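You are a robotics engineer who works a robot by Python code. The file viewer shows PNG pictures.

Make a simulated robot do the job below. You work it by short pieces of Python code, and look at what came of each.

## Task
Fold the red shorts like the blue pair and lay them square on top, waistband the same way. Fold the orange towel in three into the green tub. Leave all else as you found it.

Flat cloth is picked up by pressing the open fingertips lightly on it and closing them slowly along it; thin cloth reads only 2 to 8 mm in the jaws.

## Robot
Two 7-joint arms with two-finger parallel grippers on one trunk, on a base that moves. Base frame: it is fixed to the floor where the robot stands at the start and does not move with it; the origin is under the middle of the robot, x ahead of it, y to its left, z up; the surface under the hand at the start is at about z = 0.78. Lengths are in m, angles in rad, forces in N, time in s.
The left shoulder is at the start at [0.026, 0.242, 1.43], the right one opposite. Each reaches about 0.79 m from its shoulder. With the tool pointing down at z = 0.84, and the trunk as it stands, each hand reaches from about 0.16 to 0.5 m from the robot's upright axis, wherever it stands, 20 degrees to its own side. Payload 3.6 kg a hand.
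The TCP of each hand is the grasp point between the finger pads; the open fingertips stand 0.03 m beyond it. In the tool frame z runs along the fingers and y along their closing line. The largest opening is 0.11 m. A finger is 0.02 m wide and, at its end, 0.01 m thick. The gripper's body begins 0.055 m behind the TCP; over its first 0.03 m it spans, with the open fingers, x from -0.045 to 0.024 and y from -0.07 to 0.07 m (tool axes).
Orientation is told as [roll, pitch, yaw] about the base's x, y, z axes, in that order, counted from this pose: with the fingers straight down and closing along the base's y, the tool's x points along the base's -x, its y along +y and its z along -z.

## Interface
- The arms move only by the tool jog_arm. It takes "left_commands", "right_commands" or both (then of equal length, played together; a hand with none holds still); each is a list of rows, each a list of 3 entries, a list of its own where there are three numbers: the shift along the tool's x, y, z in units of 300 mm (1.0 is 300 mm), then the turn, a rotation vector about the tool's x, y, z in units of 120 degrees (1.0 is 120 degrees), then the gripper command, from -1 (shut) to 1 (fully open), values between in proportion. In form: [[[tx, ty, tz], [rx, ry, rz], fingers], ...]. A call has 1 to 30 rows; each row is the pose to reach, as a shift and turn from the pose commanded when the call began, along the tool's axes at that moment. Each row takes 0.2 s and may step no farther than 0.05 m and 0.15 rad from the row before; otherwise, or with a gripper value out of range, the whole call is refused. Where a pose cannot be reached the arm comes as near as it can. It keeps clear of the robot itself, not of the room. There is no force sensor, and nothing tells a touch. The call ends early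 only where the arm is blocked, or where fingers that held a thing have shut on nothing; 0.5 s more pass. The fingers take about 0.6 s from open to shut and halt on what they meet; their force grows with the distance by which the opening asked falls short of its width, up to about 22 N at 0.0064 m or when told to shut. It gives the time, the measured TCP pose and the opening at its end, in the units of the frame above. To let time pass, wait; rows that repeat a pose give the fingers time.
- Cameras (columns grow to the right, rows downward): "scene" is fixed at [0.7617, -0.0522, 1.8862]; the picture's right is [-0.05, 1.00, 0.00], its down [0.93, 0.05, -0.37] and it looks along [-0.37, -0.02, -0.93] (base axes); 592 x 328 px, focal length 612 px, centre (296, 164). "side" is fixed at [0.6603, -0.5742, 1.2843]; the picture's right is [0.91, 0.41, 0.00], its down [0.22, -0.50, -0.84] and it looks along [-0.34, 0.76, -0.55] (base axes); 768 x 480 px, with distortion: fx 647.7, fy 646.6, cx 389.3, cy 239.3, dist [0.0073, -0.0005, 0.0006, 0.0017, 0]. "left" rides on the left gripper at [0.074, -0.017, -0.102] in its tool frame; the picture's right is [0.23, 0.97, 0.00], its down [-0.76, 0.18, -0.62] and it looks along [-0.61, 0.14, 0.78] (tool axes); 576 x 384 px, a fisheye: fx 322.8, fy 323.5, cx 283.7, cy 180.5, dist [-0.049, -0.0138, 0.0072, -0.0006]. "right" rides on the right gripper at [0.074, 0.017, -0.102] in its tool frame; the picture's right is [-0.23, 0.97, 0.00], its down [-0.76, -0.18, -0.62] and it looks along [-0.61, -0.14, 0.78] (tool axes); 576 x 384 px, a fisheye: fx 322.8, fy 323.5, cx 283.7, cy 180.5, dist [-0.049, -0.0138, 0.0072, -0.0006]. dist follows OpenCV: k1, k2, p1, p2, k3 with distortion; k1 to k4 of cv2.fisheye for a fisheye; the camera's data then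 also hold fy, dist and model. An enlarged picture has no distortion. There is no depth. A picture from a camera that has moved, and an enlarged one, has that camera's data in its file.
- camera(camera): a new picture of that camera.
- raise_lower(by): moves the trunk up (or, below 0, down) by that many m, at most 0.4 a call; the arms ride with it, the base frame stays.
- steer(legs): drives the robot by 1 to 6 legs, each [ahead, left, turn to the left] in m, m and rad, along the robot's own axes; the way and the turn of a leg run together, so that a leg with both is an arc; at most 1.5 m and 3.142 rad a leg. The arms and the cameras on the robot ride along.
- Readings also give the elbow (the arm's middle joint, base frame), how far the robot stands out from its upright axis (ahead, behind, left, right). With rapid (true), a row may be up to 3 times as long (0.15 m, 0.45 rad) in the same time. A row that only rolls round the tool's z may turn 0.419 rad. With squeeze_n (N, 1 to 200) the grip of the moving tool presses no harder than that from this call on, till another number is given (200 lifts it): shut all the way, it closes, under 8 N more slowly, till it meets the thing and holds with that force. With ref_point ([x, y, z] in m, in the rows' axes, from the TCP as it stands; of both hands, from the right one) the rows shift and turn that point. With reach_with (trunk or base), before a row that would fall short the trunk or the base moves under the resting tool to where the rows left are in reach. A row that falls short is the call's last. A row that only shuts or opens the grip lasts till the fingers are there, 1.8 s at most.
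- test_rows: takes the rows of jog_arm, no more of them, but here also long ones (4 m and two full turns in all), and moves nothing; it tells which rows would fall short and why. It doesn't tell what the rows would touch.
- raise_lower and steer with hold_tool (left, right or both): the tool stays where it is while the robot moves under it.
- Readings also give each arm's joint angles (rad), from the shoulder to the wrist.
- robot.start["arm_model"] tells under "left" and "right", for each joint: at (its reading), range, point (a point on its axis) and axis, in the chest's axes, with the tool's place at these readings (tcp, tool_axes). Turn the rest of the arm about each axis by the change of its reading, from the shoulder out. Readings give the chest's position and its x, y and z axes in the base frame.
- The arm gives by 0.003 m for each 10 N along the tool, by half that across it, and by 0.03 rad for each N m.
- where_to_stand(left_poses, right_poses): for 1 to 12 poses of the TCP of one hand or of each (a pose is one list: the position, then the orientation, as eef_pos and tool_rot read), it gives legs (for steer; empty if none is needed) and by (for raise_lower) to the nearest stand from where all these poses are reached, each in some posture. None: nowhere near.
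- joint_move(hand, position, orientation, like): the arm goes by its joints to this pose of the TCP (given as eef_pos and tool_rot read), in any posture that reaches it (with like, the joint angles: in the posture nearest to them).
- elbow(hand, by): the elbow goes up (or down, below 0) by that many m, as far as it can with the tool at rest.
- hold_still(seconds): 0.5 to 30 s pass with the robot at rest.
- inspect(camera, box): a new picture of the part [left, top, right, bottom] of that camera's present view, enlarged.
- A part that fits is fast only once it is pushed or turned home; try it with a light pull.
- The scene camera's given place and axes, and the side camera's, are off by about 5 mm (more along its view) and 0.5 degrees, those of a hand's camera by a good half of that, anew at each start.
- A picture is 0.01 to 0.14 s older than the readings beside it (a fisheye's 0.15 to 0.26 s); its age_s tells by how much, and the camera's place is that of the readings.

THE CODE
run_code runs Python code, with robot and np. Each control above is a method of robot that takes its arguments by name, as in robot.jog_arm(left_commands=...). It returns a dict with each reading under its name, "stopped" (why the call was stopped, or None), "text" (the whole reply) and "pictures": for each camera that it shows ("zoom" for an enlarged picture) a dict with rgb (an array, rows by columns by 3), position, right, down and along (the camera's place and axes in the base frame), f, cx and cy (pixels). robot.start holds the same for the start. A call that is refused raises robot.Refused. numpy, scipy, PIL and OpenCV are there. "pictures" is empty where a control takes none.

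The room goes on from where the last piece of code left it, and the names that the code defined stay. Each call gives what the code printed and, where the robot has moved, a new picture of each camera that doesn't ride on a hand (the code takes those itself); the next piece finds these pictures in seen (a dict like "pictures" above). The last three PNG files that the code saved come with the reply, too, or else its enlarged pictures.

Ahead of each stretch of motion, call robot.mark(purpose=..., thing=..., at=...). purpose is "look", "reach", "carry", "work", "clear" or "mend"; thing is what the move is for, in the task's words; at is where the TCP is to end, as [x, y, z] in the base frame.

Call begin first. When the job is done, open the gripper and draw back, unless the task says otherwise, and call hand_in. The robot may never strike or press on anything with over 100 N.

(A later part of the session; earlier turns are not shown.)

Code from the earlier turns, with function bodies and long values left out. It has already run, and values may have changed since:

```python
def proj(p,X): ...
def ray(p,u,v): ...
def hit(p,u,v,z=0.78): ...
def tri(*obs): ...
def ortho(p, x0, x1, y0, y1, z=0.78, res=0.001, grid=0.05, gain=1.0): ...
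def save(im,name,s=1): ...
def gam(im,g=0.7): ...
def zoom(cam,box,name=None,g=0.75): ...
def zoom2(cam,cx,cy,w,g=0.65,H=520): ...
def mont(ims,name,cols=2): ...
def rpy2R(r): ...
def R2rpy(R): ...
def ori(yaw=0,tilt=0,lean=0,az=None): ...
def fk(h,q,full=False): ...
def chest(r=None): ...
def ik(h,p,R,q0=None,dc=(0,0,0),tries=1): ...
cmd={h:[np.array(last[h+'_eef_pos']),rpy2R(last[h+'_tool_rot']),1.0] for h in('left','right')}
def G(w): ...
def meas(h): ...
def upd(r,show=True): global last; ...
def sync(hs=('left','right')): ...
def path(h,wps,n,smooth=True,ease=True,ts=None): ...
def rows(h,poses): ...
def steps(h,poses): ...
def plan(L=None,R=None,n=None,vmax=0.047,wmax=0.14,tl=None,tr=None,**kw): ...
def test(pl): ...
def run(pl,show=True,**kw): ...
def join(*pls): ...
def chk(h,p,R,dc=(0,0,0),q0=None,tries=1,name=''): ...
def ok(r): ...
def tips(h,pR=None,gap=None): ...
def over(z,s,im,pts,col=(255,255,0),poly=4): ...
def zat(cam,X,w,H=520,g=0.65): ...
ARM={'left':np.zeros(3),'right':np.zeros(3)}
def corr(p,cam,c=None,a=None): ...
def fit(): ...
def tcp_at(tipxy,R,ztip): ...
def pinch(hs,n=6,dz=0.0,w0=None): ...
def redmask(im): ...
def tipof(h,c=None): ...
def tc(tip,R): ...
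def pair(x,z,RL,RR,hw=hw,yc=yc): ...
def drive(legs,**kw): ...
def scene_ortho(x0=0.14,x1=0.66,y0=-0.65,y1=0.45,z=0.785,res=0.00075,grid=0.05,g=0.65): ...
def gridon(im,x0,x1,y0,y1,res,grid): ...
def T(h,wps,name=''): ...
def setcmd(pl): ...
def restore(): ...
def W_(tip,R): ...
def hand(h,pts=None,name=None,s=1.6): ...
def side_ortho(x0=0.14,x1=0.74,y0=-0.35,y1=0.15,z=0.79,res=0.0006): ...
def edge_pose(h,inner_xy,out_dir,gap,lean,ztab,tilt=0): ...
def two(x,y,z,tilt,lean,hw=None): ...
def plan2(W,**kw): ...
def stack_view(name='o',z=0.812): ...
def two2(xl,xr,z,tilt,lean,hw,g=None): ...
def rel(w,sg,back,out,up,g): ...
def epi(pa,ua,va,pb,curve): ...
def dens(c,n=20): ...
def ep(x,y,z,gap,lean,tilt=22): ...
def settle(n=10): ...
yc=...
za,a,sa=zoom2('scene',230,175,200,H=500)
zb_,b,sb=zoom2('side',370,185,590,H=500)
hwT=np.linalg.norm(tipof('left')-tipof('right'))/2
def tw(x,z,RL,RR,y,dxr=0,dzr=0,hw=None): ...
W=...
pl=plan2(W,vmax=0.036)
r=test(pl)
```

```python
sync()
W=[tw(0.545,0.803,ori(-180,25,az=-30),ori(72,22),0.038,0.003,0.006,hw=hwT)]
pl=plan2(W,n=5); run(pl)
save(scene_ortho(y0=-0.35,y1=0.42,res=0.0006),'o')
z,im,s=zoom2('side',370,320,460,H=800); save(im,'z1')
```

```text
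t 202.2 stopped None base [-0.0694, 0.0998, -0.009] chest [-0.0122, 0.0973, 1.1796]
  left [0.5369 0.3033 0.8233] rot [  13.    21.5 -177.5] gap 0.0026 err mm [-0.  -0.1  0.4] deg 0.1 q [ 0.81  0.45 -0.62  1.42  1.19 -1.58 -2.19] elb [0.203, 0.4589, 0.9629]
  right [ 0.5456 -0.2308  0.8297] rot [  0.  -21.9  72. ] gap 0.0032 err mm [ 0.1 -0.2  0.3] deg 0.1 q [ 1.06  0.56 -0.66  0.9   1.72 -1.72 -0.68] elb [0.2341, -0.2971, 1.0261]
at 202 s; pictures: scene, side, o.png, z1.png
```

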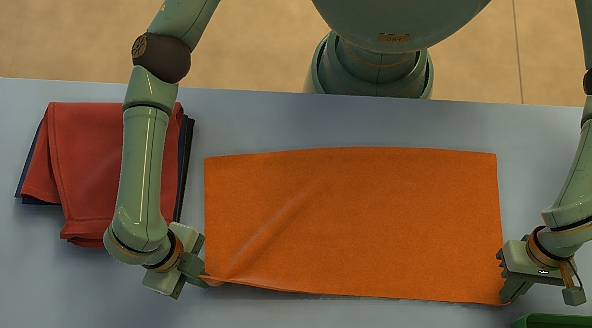

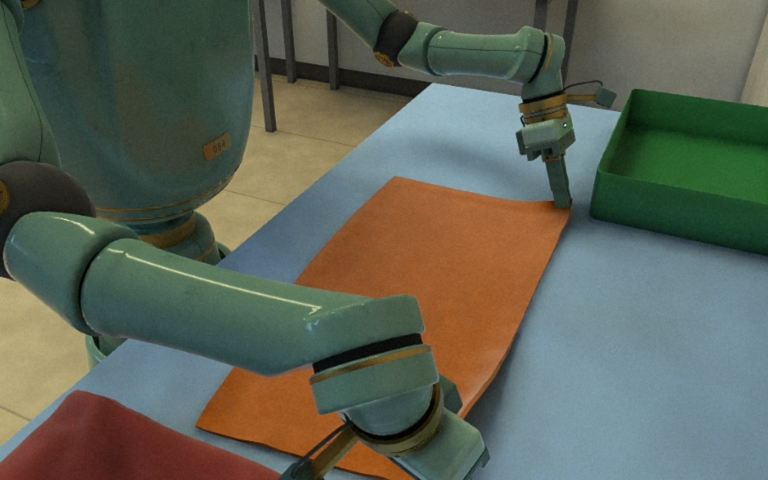

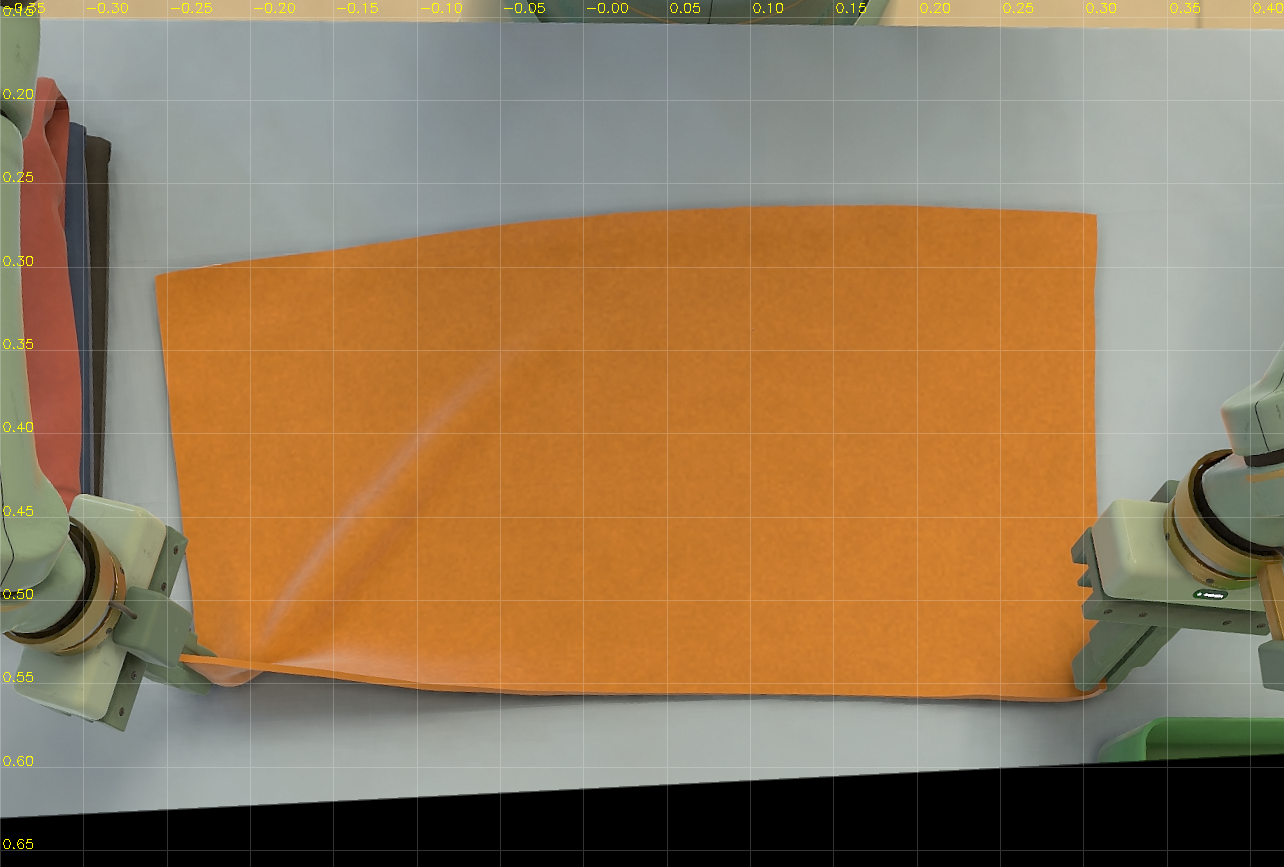

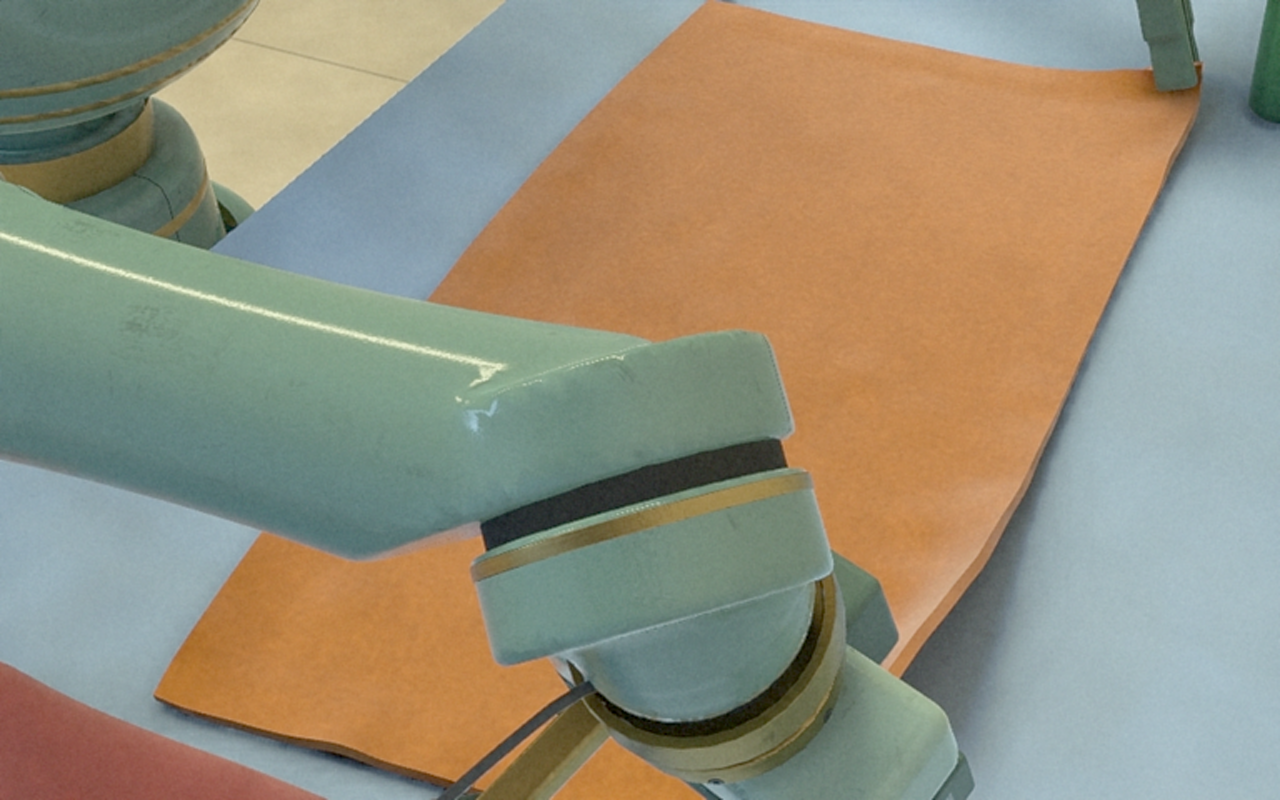

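```python
def edge2(h,inner_xy,out_dir,gap,lean,ztab,yaw=0,tilt=0):
    R=ori(yaw,tilt,-out_dir*lean); y=R[:,1]*out_dir
    inner=np.array([inner_xy[0],inner_xy[1],ztab+(gap+0.009)*abs(y[2])+0.01*abs(R[2,0])])-[ARM[h][0],ARM[h][1],0]
    return inner+y*gap/2-0.03*R[:,2],R,G(gap)
sync(); p,R,_=cmd['right']; out=-R[:,1]; print(out)
relR=[(p+0.004*out,R,G(0.045)),(p+0.018*out+[0,0,0.008],R,G(0.05)),(p+0.02*out+[-0.01,0.02,0.07],ori(66,20),G(0.055))]
for yaw,tilt in((20,10),(30,15),(10,0),(0,-10)):
    g2=edge2('right',[0.295,0.272],1,0.055,2.5,0.781,yaw,tilt)
    pl=plan(R=relR+[([0.38,0.10,0.92],ori(yaw+20,tilt),None),(g2[0]+[0.003,-0.008,0.035],g2[1],None),g2],tr=[3,5,7,15,22,25],n=27)
    print(yaw,tilt,steps('right',pl['right'])); r=test(pl)
```

```text
[ 0.9512 -0.3087 -0.    ]
20 10 (np.float64(0.0686972373071164), 0.07583883741138707)
27 rows: right hand would fall short: row 26 (row 26: joint 2 at its end (1 is at the shoulder); short by 0.005 m and 0.0 rad; no clear posture reaches the last pose from here; it does with the base 0.071 m ahead and 0.071 to the left; it does with the tool turned by [0.105, 0.244, 0.017] rad about the base axes; with reach_with the robot looks for a place from which the rows are in reach)
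30 15 (np.float64(0.06870676041722876), 0.060825493845709296)
27 rows: every row is in reach
10 0 (np.float64(0.0687681531679548), 0.111802171822915)
27 rows: right hand would fall short: row 22, 23, 24, 25, 26, 27 (row 22: joint 2 at its end (1 is at the shoulder); short by 0.011 m and 0.035 rad; no clear posture reaches the last pose from here; it does with the base 0.071 m ahead and 0.071 to the left; it does with the tool turned by [0.262, 0.052, 0.0] rad about the base axes; with reach_with the robot looks for a place from which the rows are in reach)
0 -10 (np.float64(0.06891718784815894), 0.1484553848540552)
27 rows: right hand would fall short: row 21, 22, 23, 24, 25, 26, 27 (row 21: joint 2 at its end (1 is at the shoulder); short by 0.011 m and 0.017 rad; no clear posture reaches the last pose from here; it does with the base 0.071 m ahead and 0.071 to the left; it does with the tool turned by [0.262, 0.0, -0.052] rad about the base axes; with reach_with the robot looks for a place from which the rows are in reach)
at 202 s; pictures: scene, side
```

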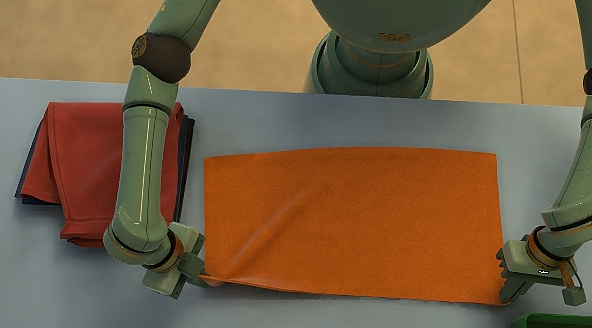

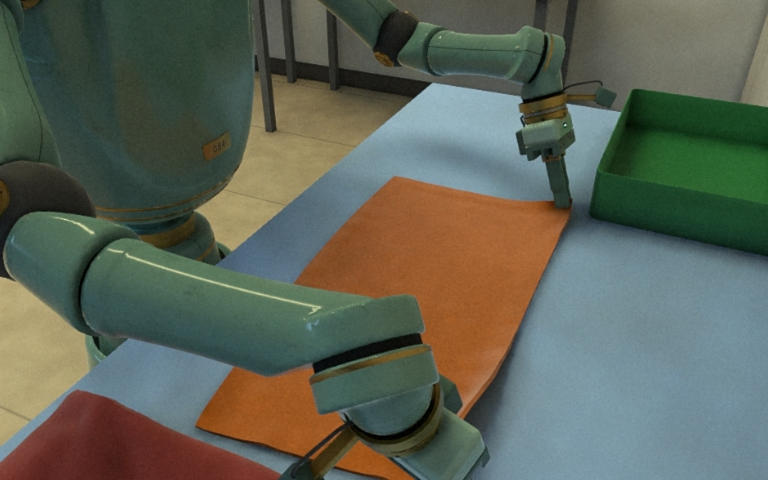

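```python
g2=edge2('right',[0.304,0.274],1,0.056,2.5,0.781,30,15)
pl1=plan(R=relR,tr=[3,5,7],n=7,ease=False); sv={h:list(v) for h,v in cmd.items()}; setcmd(pl1)
pl2=plan(R=[([0.39,0.10,0.92],ori(50,15),None),(g2[0]+[0.003,-0.008,0.035],g2[1],None),g2],tr=[9,15,19],n=20); print(steps('right',pl2['right'])); restore()
pl=join(pl1,pl2); r=test(pl)
if ok(r):
    robot.mark(purpose='reach',thing='orange towel, near left corner',at=list(g2[0]))
    run(pl); hand('right',[[0.268,0.308,0.783]],'right',1.6); save(scene_ortho(y0=-0.35,y1=0.42,res=0.0007),'o')
```

```text
(np.float64(0.0596161219006843), 0.07721735429322328)
27 rows: every row is in reach
Traceback (most recent call last):
  File "code82", line 8, in <module>
    run(pl); hand('right',[[0.268,0.308,0.783]],'right',1.6); save(scene_ortho(y0=-0.35,y1=0.42,res=0.0007),'o')
    ~~~^^^^
  File "code8", line 54, in run
    r=robot.jog_arm(**{h+'_commands':rows(h,p[a:a+m]) for h,p in pl.items()},**kw)
Refused: row 18 steps farther than a row can; nothing moved
at 202 s; pictures: scene, side
```

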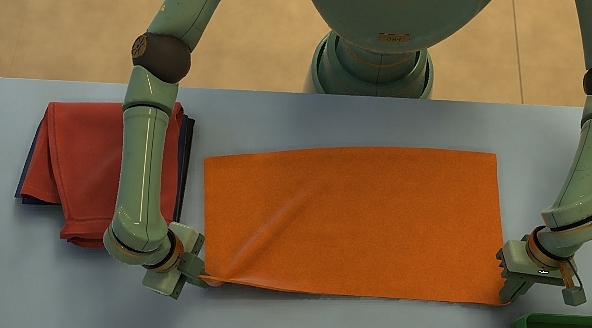

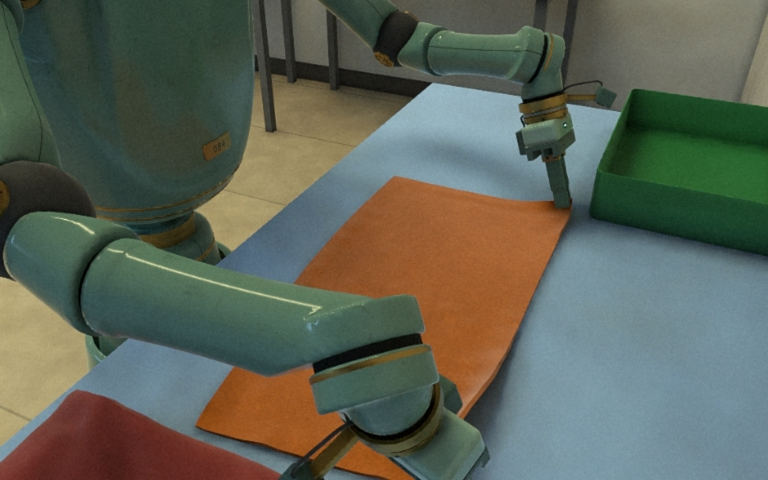

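```python
restore(); setcmd(pl1)
pl2=plan(R=[([0.39,0.10,0.92],ori(50,15),None),(g2[0]+[0.003,-0.008,0.035],g2[1],None),g2],tr=[10,16,19],n=21,ease=False); print(steps('right',pl2['right'])); restore()
pl=join(pl1,pl2); r=test(pl)
if ok(r):
    run(pl); hand('right',[[0.268,0.308,0.783]],'right',1.6); save(scene_ortho(y0=-0.35,y1=0.42,res=0.0007),'o')
```

```text
(np.float64(0.04333518390105311), 0.05470647906173543)
28 rows: every row is in reach
t 208.4 stopped None base [-0.0694, 0.0998, -0.009] chest [-0.0123, 0.0974, 1.1794]
  left [0.5368 0.3035 0.8235] rot [  12.9   21.5 -177.5] gap 0.0026 err mm [-0.1  0.2  0.2] deg 0.1 q [ 0.8   0.44 -0.6   1.42  1.18 -1.6  -2.2 ] elb [0.203, 0.4562, 0.9608]
  right [0.2856 0.2994 0.8167] rot [ -2.4 -15.1  29.8] gap 0.0554 err mm [1.5 1.  2.6] deg 0.2 q [ 1.04 -0.36 -1.54  1.28  1.23 -1.88  1.68] elb [0.2251, -0.0081, 0.9998]
at 208 s; pictures: scene, side, right.png, o.png
```

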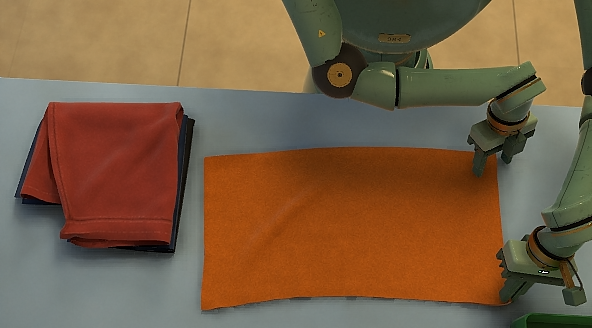

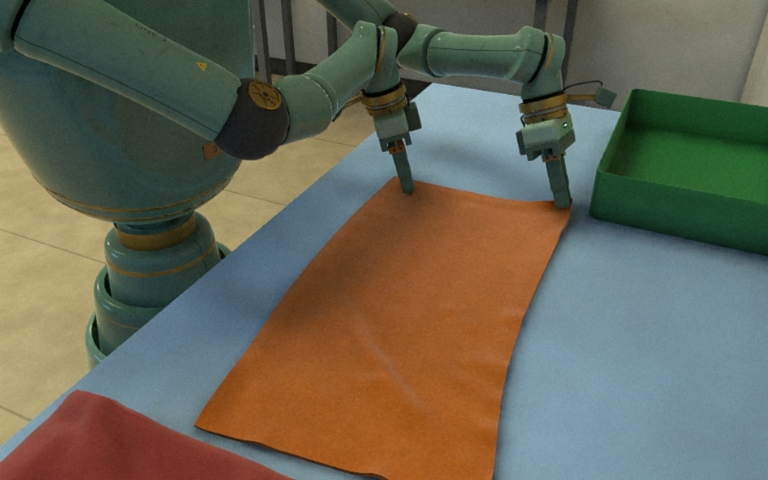

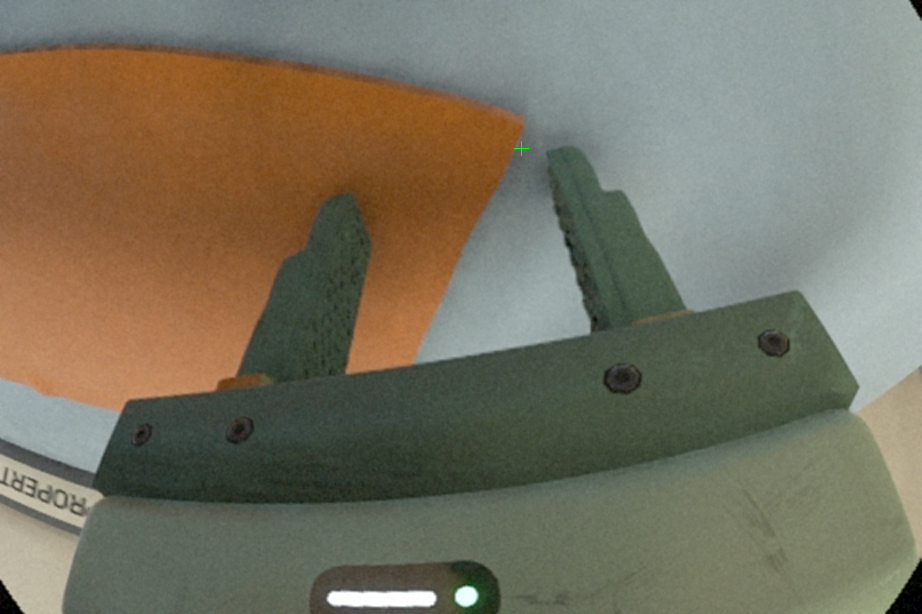

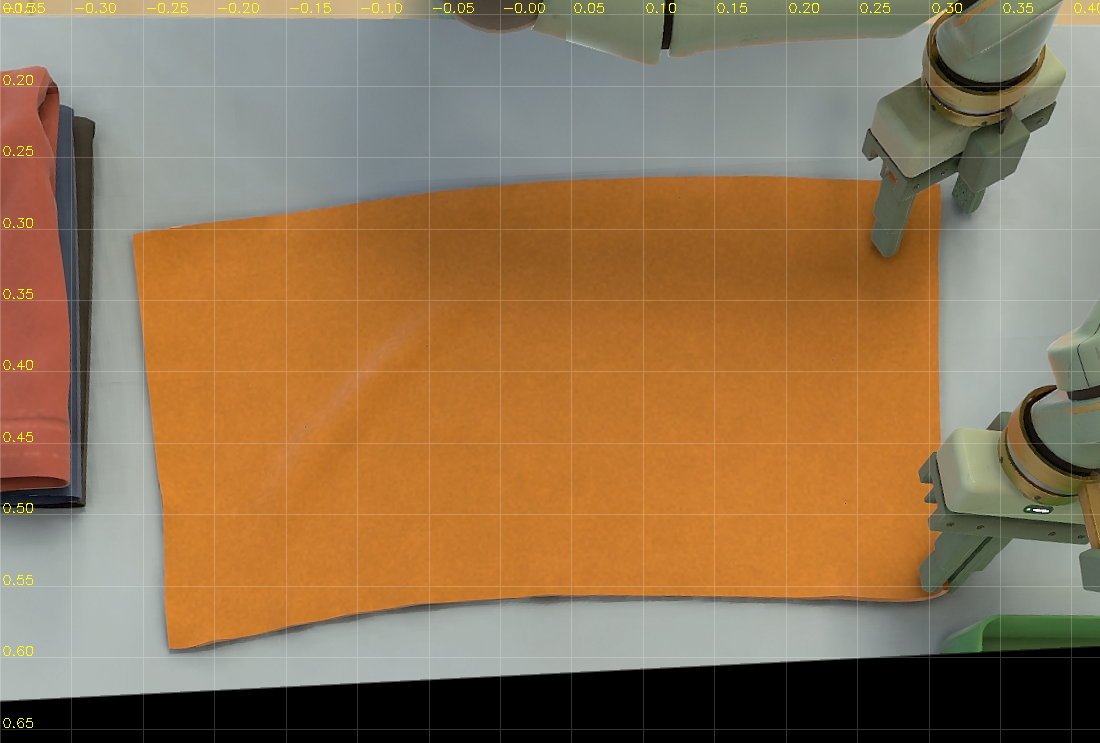

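```python
def scoop(specs,g0=0.056,l0=2.5,l1=11,gend=0.012,n=7):
    """specs: hand -> dict(xy,out,z,yaw,tilt)"""
    pl={}
    for h,s in specs.items():
        S=[]
        for t in np.linspace(0,1,n+1)[1:]:
            S.append(edge2(h,s['xy'],s['out'],g0+(gend-g0)*t,s.get('l0',l0)+(s.get('l1',l1)-s.get('l0',l0))*t**1.8,s['z'],s.get('yaw',0),s.get('tilt',0)))
        e=edge2(h,s['xy'],s['out'],gend*0.5,s.get('l1',l1),s['z']+0.0005,s.get('yaw',0),s.get('tilt',0))
        pl[h]=S+[(e[0],e[1],-1)]*3
    r=run(pl)
    if r['stopped']:
        sync(list(specs)); run({h:[(cmd[h][0],cmd[h][1],-1)]*2 for h in specs})
scoop({'right':dict(xy=[0.304,0.274],out=1,z=0.7812,yaw=30,tilt=15)})
z1_,a,s=zoom2('right',290,140,150,H=560); z,im,s=zat('side',[0.30,0.28,0.80],128,H=560); save(np.hstack([a,im]),'z1')
```

```text
t 210.4 stopped None base [-0.0694, 0.0998, -0.009] chest [-0.0124, 0.0977, 1.1794]
  left [0.5367 0.3037 0.8234] rot [  13.    21.5 -177.5] gap 0.0026 err mm [-0.2  0.4  0.1] deg 0.0 q [ 0.8   0.44 -0.6   1.42  1.18 -1.6  -2.2 ] elb [0.203, 0.4562, 0.9608]
  right [0.2958 0.2815 0.8172] rot [-10.7 -15.3  29.7] gap 0.0051 err mm [1.4 1.  2.3] deg 0.5 q [ 1.06 -0.38 -1.57  1.25  1.26 -2.03  1.78] elb [0.225, -0.0019, 1.0041]
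at 210 s; pictures: scene, side, z1.png
```

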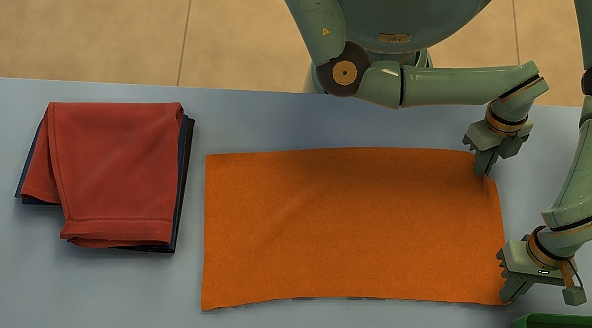

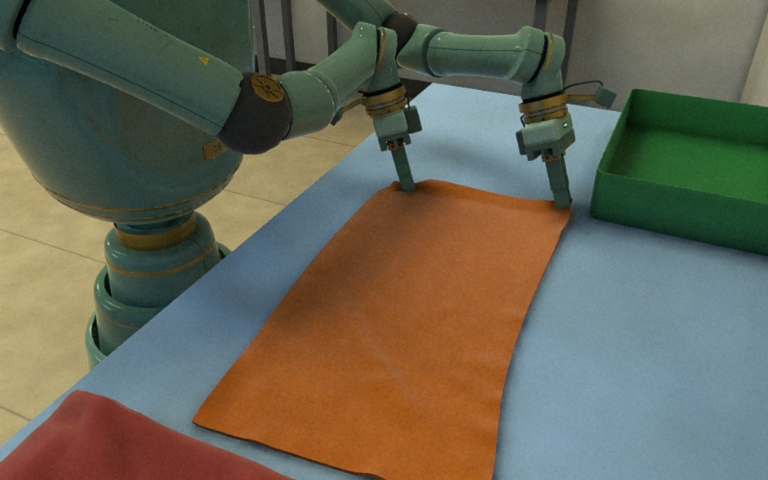

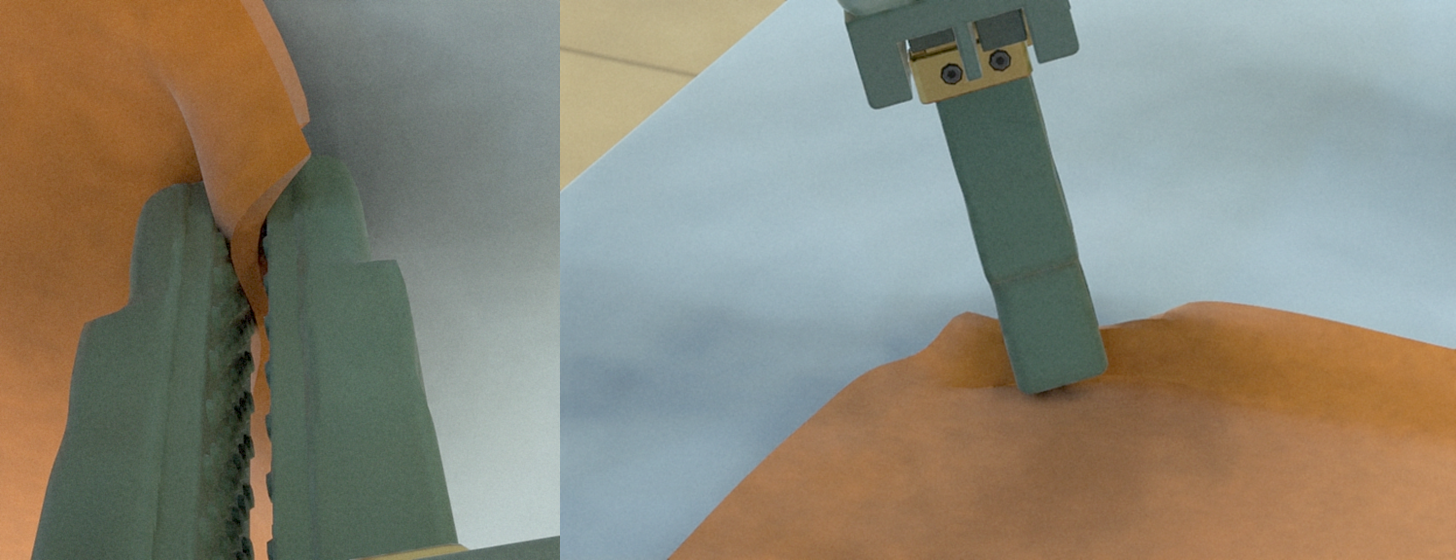

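```python
sync(); print(tipof('left'),tipof('right'))
Lw=[W_([0.546,0.255,0.868],ori(-178,27,az=-25)),W_([0.547,0.135,0.915],ori(-175,33,az=-20)),W_([0.548,0.02,0.868],ori(-175,36,az=-22)),W_([0.548,-0.026,0.808],ori(-175,34,az=-25))]
Rw=[W_([0.304,0.24,0.858],ori(26,13,-5)),W_([0.305,0.135,0.90],ori(15,6,3)),W_([0.307,0.03,0.858],ori(3,2,10)),W_([0.308,-0.01,0.806],ori(-5,0,14))]
pl=plan(L=Lw,R=Rw,tl=[1,2.2,3.4,4.3],tr=[1,2.2,3.4,4.3],vmax=0.036); r=test(pl)
robot.mark(purpose='work',thing='orange towel, fold the left third over',at=list(Lw[-1][0]))
if ok(r):
    run(pl); save(scene_ortho(y0=-0.35,y1=0.25,res=0.0006,z=0.788),'o')
    z,im,s=zoom2('side',380,350,420,H=700); save(im,'z1')
```

```text
[0.5448 0.2991 0.8035] [0.3028 0.2808 0.7963]
19 rows: every row is in reach
t 214.7 stopped None base [-0.0694, 0.0998, -0.009] chest [-0.0122, 0.0972, 1.1793]
  left [ 0.5353 -0.0214  0.8264] rot [  18.6   29.3 -170.3] gap 0.0026 err mm [-1.6 -0.6  0.2] deg 0.4 q [ 1.03 -0.24 -1.    0.89  0.66 -1.26 -1.73] elb [0.2472, 0.2408, 0.999]
  right [ 0.3074 -0.0163  0.8271] rot [13.6 -0.2 -4.6] gap 0.005 err mm [-0.1 -1.  -0.2] deg 0.6 q [ 0.74  0.64 -1.01  2.1   1.55 -1.92  1.86] elb [0.1652, -0.3109, 0.964]
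at 215 s; pictures: scene, side, o.png, z1.png
```

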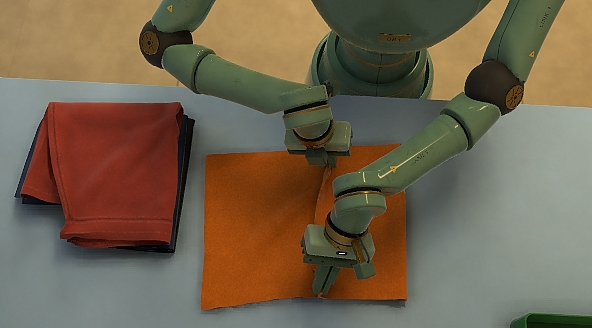

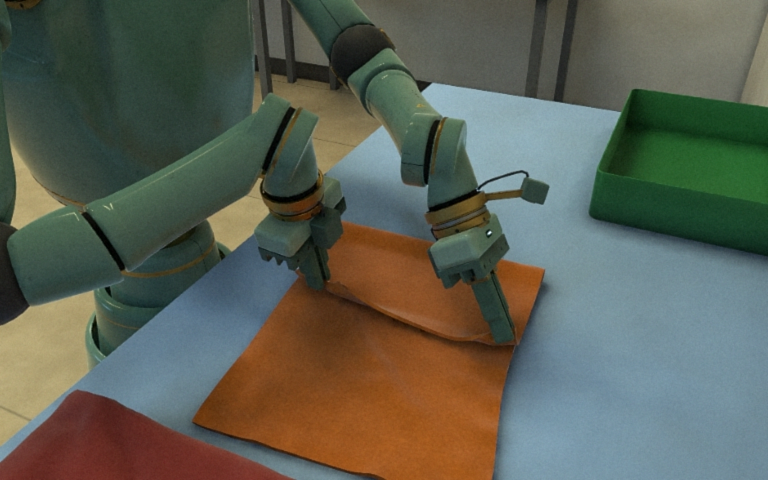

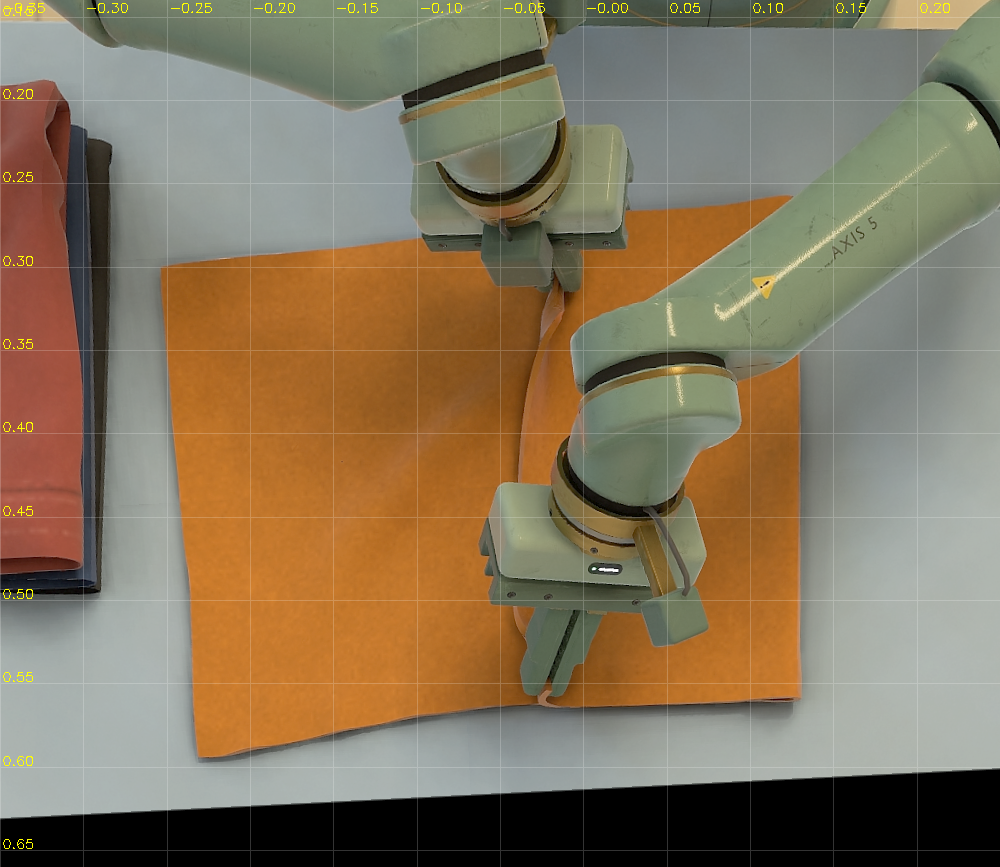

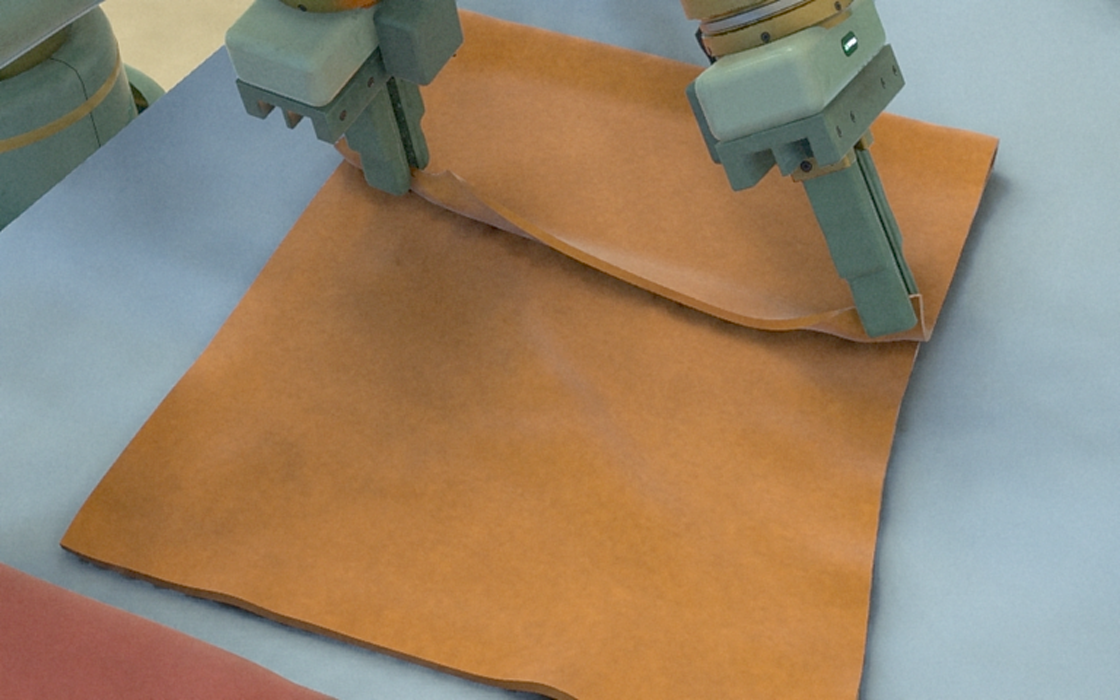

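```python
sync(); pL,RL,_=cmd['left']; pR,RR,_=cmd['right']
robot.mark(purpose='clear',thing='orange towel, first fold',at=list(pL+[0,-0.04,0.06]))
pl=plan(L=[(pL+[0,-0.006,-0.004],RL,G(0.035)),(pL+[0.002,-0.028,0.006],RL,G(0.045)),(pL+[0.0,-0.035,0.06],ori(-182,34,az=-15),G(0.056))],
        R=[(pR+[0,-0.008,-0.002],RR,G(0.035)),(pR+[0,-0.036,0.006],RR,G(0.045)),(pR+[0,-0.05,0.06],ori(0,0,5),G(0.056))],tl=[3,5.5,8],tr=[3,5.5,8],n=8,ease=False)
r=test(pl)
if ok(r):
    run(pl)
    robot.mark(purpose='reach',thing='orange towel, right end corners',at=[0.56,-0.21,0.82])
    drive([[0.03,-0.18,0]]); sync()
    save(scene_ortho(y0=-0.35,y1=0.25,res=0.0006,z=0.786),'o')
```

```text
8 rows: every row is in reach
t 217.5 stopped None base [-0.0694, 0.0998, -0.009] chest [-0.0122, 0.0971, 1.179]
  left [ 0.536  -0.0565  0.8848] rot [   8.8   32.6 -179.2] gap 0.056 err mm [ 0.7 -0.1 -1.6] deg 0.5 q [ 1.17 -0.39 -1.    0.77  0.68 -1.43 -1.75] elb [0.253, 0.1971, 1.0419]
  right [ 0.308  -0.0654  0.8871] rot [ 5.4  0.2 -0.4] gap 0.056 err mm [0.6 0.9 0. ] deg 0.6 q [ 0.97  0.76 -1.06  2.2   1.88 -2.14  2.  ] elb [0.192, -0.342, 1.019]
t 219.2 stopped None base [-0.0411, -0.0901, 0.002] chest [0.0165, -0.087, 1.1791]
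  left [ 0.5652 -0.24    0.8859] rot [   8.8   32.6 -179. ] gap 0.056 err mm [ 0.7 -0.1 -1.6] deg 0.5 q [ 1.17 -0.39 -1.    0.77  0.68 -1.44 -1.75] elb [0.2821, 0.013, 1.0422]
  right [ 0.3369 -0.2493  0.887 ] rot [ 5.4  0.2 -0.3] gap 0.056 err mm [0.6 0.9 0. ] deg 0.6 q [ 0.96  0.76 -1.06  2.2   1.88 -2.14  2.  ] elb [0.2211, -0.5269, 1.0191]
[]
at 219 s; pictures: scene, side, o.png
```

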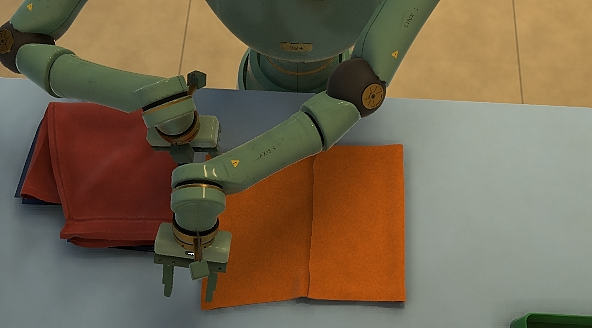

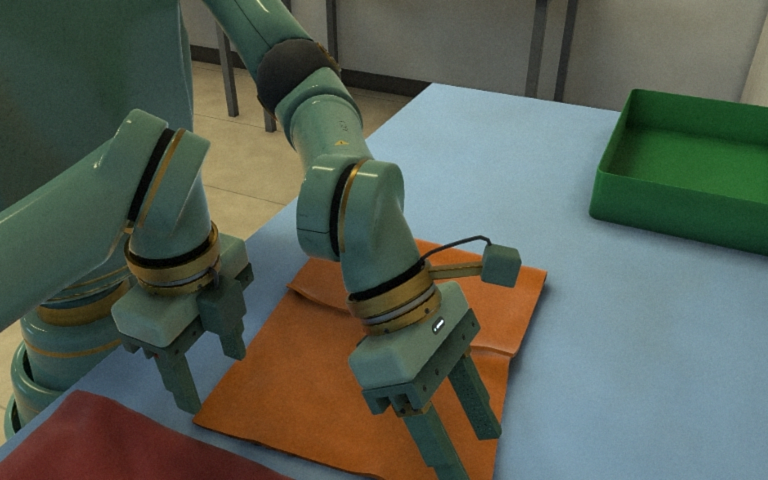

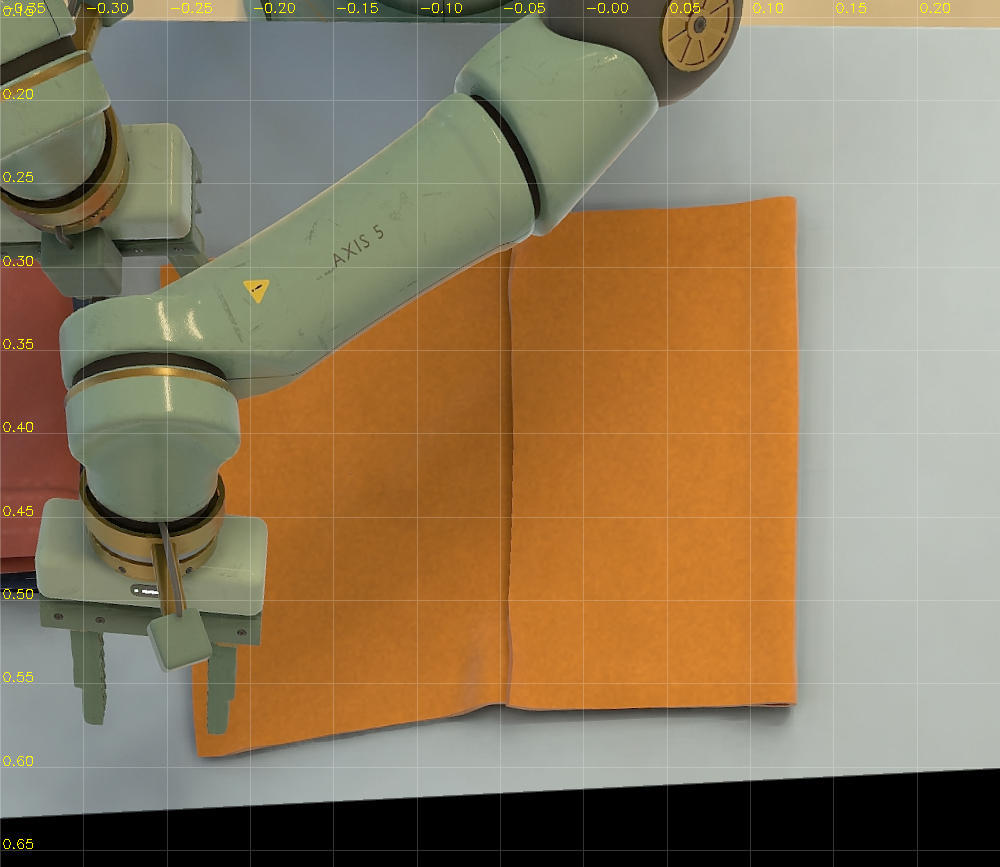

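```python
sync(); cmd['left'][2]=cmd['right'][2]=G(0.056); sv={h:list(v) for h,v in cmd.items()}
for tl_,yl in((15,-180),(22,-185),(28,-185)):
    restore()
    gL=edge2('left',[0.565,-0.195],1,0.055,2.5,0.7788,yl,-tl_); gR=edge2('right',[0.324,-0.215],-1,0.050,2.5,0.7812,5,0)
    pl1=plan(L=[(gL[0]+[0,0,0.03],gL[1],gL[2]),gL],R=[(gR[0]+[0,0,0.03],gR[1],gR[2]),gR],tl=[3,6],tr=[3,6],n=6); setcmd(pl1)
    eL=edge2('left',[0.565,-0.195],1,0.006,11,0.779,yl,-tl_); eR=edge2('right',[0.324,-0.215],-1,0.006,11,0.781,5,0)
    pl2=plan(L=[eL],R=[eR],n=2); setcmd(pl2)
    Lw=[W_([0.562,-0.16,0.858],ori(-182,25,az=0)),W_([0.552,-0.06,0.90],ori(-180,22,az=0)),W_([0.543,0.045,0.862],ori(-180,18,az=10)),W_([0.538,0.084,0.812],ori(-180,15,az=25))]
    Rw=[W_([0.32,-0.18,0.858],ori(8,3,5)),W_([0.305,-0.07,0.90],ori(12,5,0)),W_([0.295,0.04,0.862],ori(20,10,0)),W_([0.29,0.084,0.812],ori(25,13,-3))]
    pl3=plan(L=Lw,R=Rw,tl=[1,2.2,3.4,4.3],tr=[1,2.2,3.4,4.3],n=18); restore()
    print(tl_,yl); r=test(join(pl1,pl2,pl3))
```

```text
15 -180
26 rows: left hand would fall short: row 2, 3, 4, 5, 6, 7, 8, 9, 10 (row 2: joint 2 at its end (1 is at the shoulder); short by 0.008 m and 0.07 rad; another posture of the arm reaches the last pose; with reach_with the robot looks for a place from which the rows are in reach)
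22 -185
26 rows: left hand would fall short: row 3, 4, 5, 6, 7, 8, 9, 10 (row 3: joint 2 at its end (1 is at the shoulder); short by 0.014 m and 0.087 rad; another posture of the arm reaches the last pose; with reach_with the robot looks for a place from which the rows are in reach)
28 -185
26 rows: left hand would fall short: row 4, 5, 6, 7, 8, 9 (row 4: joint 2 at its end (1 is at the shoulder); short by 0.011 m and 0.0 rad; another posture of the arm reaches the last pose; with reach_with the robot looks for a place from which the rows are in reach)
at 219 s; pictures: scene, side
```

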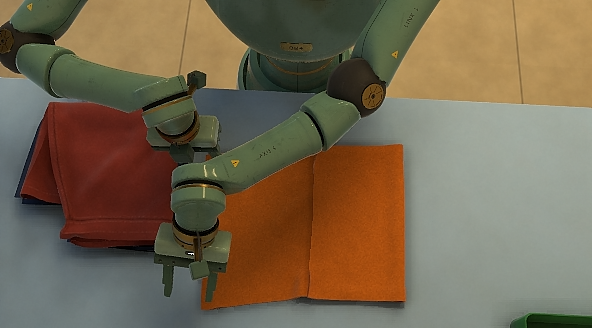

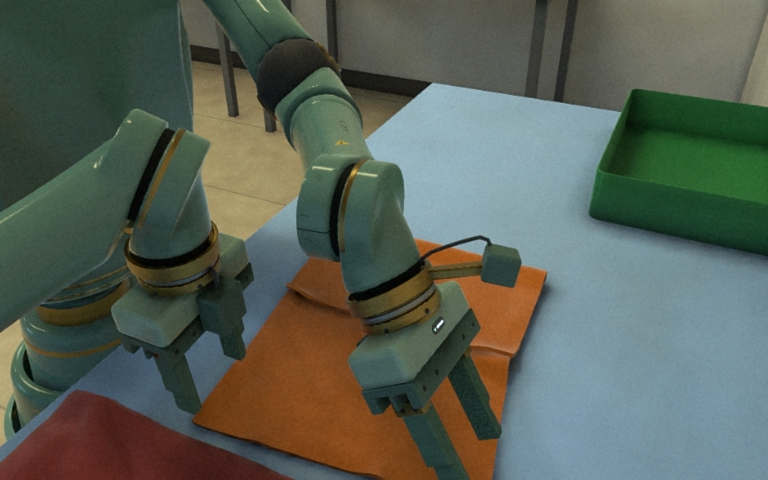

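```python
def fold2(tl_,yl,sh):
    restore(); s=np.array([-sh[0],-sh[1],0]); S=lambda w:(w[0]+s,w[1],w[2])
    gL=S(edge2('left',[0.565,-0.195],1,0.055,2.5,0.7788,yl,-tl_)); gR=S(edge2('right',[0.324,-0.215],-1,0.050,2.5,0.7812,5,0))
    pl1=plan(L=[(gL[0]+[0,0,0.03],gL[1],gL[2]),gL],R=[(gR[0]+[0,0,0.03],gR[1],gR[2]),gR],tl=[3,6],tr=[3,6],n=6); setcmd(pl1)
    eL=S(edge2('left',[0.565,-0.195],1,0.006,9,0.779,yl,-tl_)); eR=S(edge2('right',[0.324,-0.215],-1,0.006,11,0.781,5,0))
    pl2=plan(L=[eL],R=[eR],n=2); setcmd(pl2)
    Lw=[W_([0.562,-0.16,0.858],ori(-185,28,az=-10)),W_([0.552,-0.06,0.90],ori(-180,22,az=0)),W_([0.543,0.045,0.862],ori(-180,18,az=10)),W_([0.538,0.084,0.812],ori(-180,15,az=25))]
    Rw=[W_([0.32,-0.18,0.858],ori(8,0,5)),W_([0.305,-0.07,0.90],ori(12,-3,3)),W_([0.295,0.04,0.862],ori(18,6,8)),W_([0.29,0.084,0.812],ori(20,10,12))]
    pl3=plan(L=[S(w) for w in Lw],R=[S(w) for w in Rw],tl=[1,2.2,3.4,4.3],tr=[1,2.2,3.4,4.3],n=18); restore()
    print(tl_,yl,sh); return test(join(pl1,pl2,pl3))
fold2(30,-200,(0,0)); fold2(26,-205,(0,0)); fold2(20,-188,(0.035,-0.02)); fold2(16,-185,(0.04,-0.04));
```

```text
30 -200 (0, 0)
26 rows: every row is in reach
26 -205 (0, 0)
26 rows: every row is in reach
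20 -188 (0.035, -0.02)
26 rows: every row is in reach
16 -185 (0.04, -0.04)
26 rows: every row is in reach
at 219 s; pictures: scene, side
```

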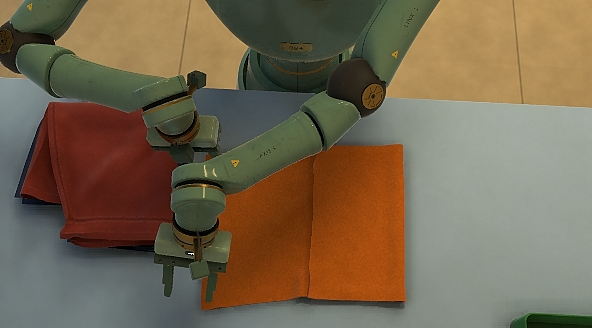

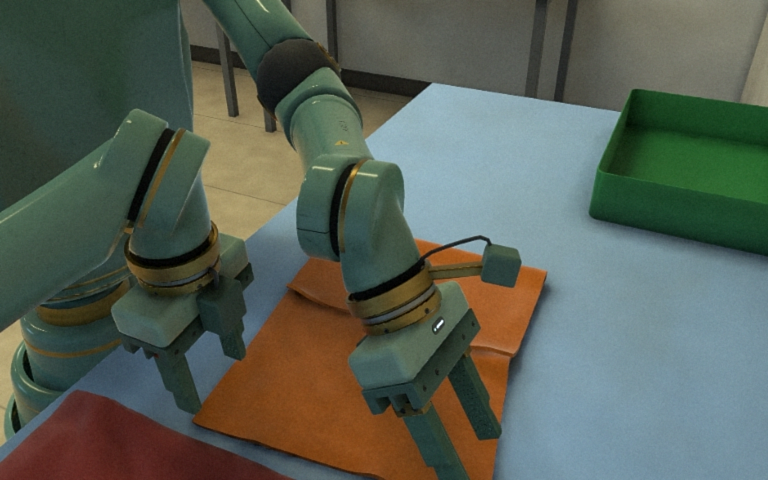

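```python
restore()
gL=edge2('left',[0.574,-0.196],1,0.058,2.5,0.7786,-204,-26); gR=edge2('right',[0.324,-0.215],-1,0.050,2.5,0.7812,5,0)
pl1=plan(L=[(gL[0]+[0,0,0.03],gL[1],gL[2]),gL],R=[(gR[0]+[0,0,0.03],gR[1],gR[2]),gR],tl=[4,7],tr=[4,7],n=8); print(steps('left',pl1['left'])); r=test(pl1)
if ok(r):
    run(pl1); save(np.hstack([hand('right',s=1.35),hand('left',s=1.35)]),'hands')
```

```text
(np.float64(0.01336086277008106), 0.11421943350205334)
8 rows: every row is in reach
t 221.3 stopped None base [-0.0412, -0.0897, 0.002] chest [0.0164, -0.0873, 1.179]
  left [ 0.5479 -0.2216  0.8125] rot [ -2.8  26.3 155.8] gap 0.0562 err mm [-0.6 -0.4  1.1] deg 0.4 q [ 1.13 -0.37 -1.08  0.65  0.77 -1.31 -2.2 ] elb [0.2762, 0.0168, 1.0281]
  right [ 0.3279 -0.2381  0.8142] rot [ 2.6 -0.3  4.7] gap 0.0498 err mm [0.4 0.3 1.5] deg 0.4 q [ 0.79  0.68 -1.1   2.1   1.61 -2.09  1.82] elb [0.1999, -0.505, 0.975]
at 221 s; pictures: scene, side, hands.png
```

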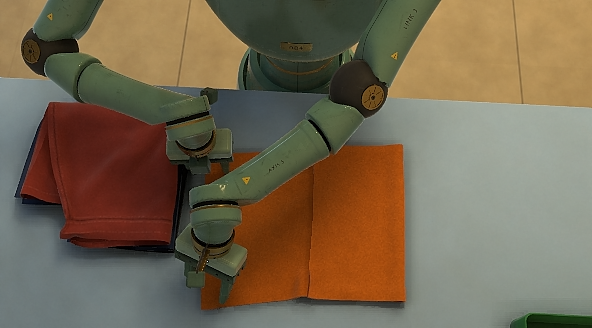

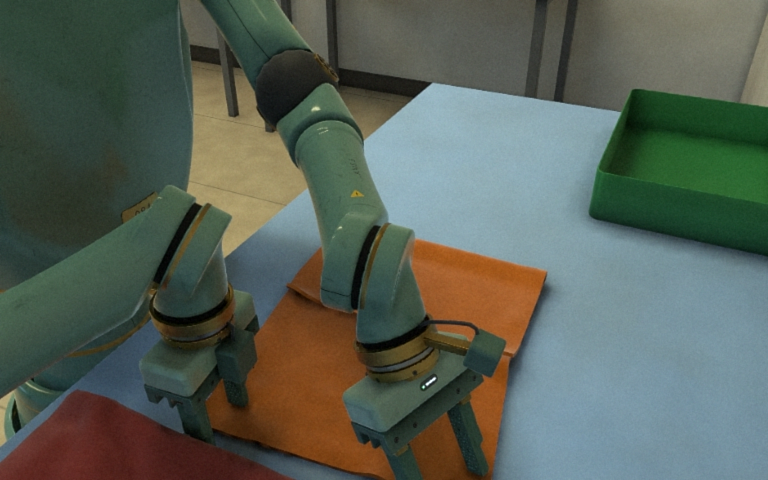

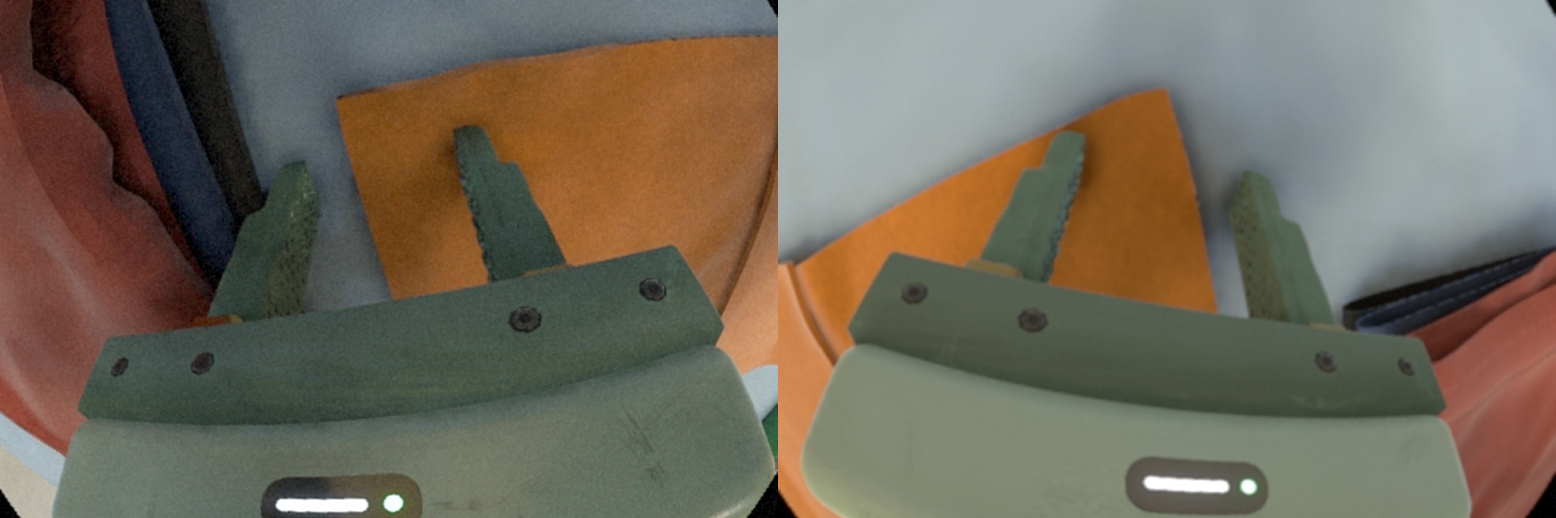

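```python
def scoop(specs,gend=0.012,n=7):
    pl={}
    for h,s in specs.items():
        S=[]; g0=s['g0']; l0=s.get('l0',2.5); l1=s.get('l1',11)
        for t in np.linspace(0,1,n+1)[1:]:
            S.append(edge2(h,s['xy'],s['out'],g0+(gend-g0)*t,l0+(l1-l0)*t**1.8,s['z'],s.get('yaw',0),s.get('tilt',0)))
        e=edge2(h,s['xy'],s['out'],s.get('gfin',gend*0.5),l1,s['z']+0.0005,s.get('yaw',0),s.get('tilt',0))
        pl[h]=S+[(e[0],e[1],-1)]*3
    r=run(pl)
    if r['stopped']:
        sync(list(specs)); run({h:[(cmd[h][0],cmd[h][1],-1)]*2 for h in specs})
scoop({'left':dict(xy=[0.574,-0.196],out=1,z=0.7783,yaw=-204,tilt=-26,g0=0.058,l1=8),'right':dict(xy=[0.324,-0.215],out=-1,z=0.7810,yaw=5,tilt=0,g0=0.050)})
save(np.hstack([zoom2('right',290,140,170,H=600)[1],zoom2('left',290,140,170,H=600)[1]]),'z1')
```

```text
t 223.5 stopped None base [-0.0412, -0.0897, 0.0] chest [0.0163, -0.0875, 1.1789]
  left [ 0.557  -0.2017  0.8131] rot [ -8.1  26.1 155.9] gap 0.0066 err mm [-0.7 -1.7  1.7] deg 0.1 q [ 1.14 -0.36 -1.09  0.64  0.74 -1.37 -2.15] elb [0.2791, 0.0191, 1.03]
  right [ 0.3266 -0.2209  0.8143] rot [11.1 -0.3  4.7] gap 0.005 err mm [ 0.6 -0.   1.1] deg 0.4 q [ 0.72  0.68 -1.02  2.1   1.57 -1.93  1.68] elb [0.1858, -0.5071, 0.967]
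at 224 s; pictures: scene, side, z1.png
```

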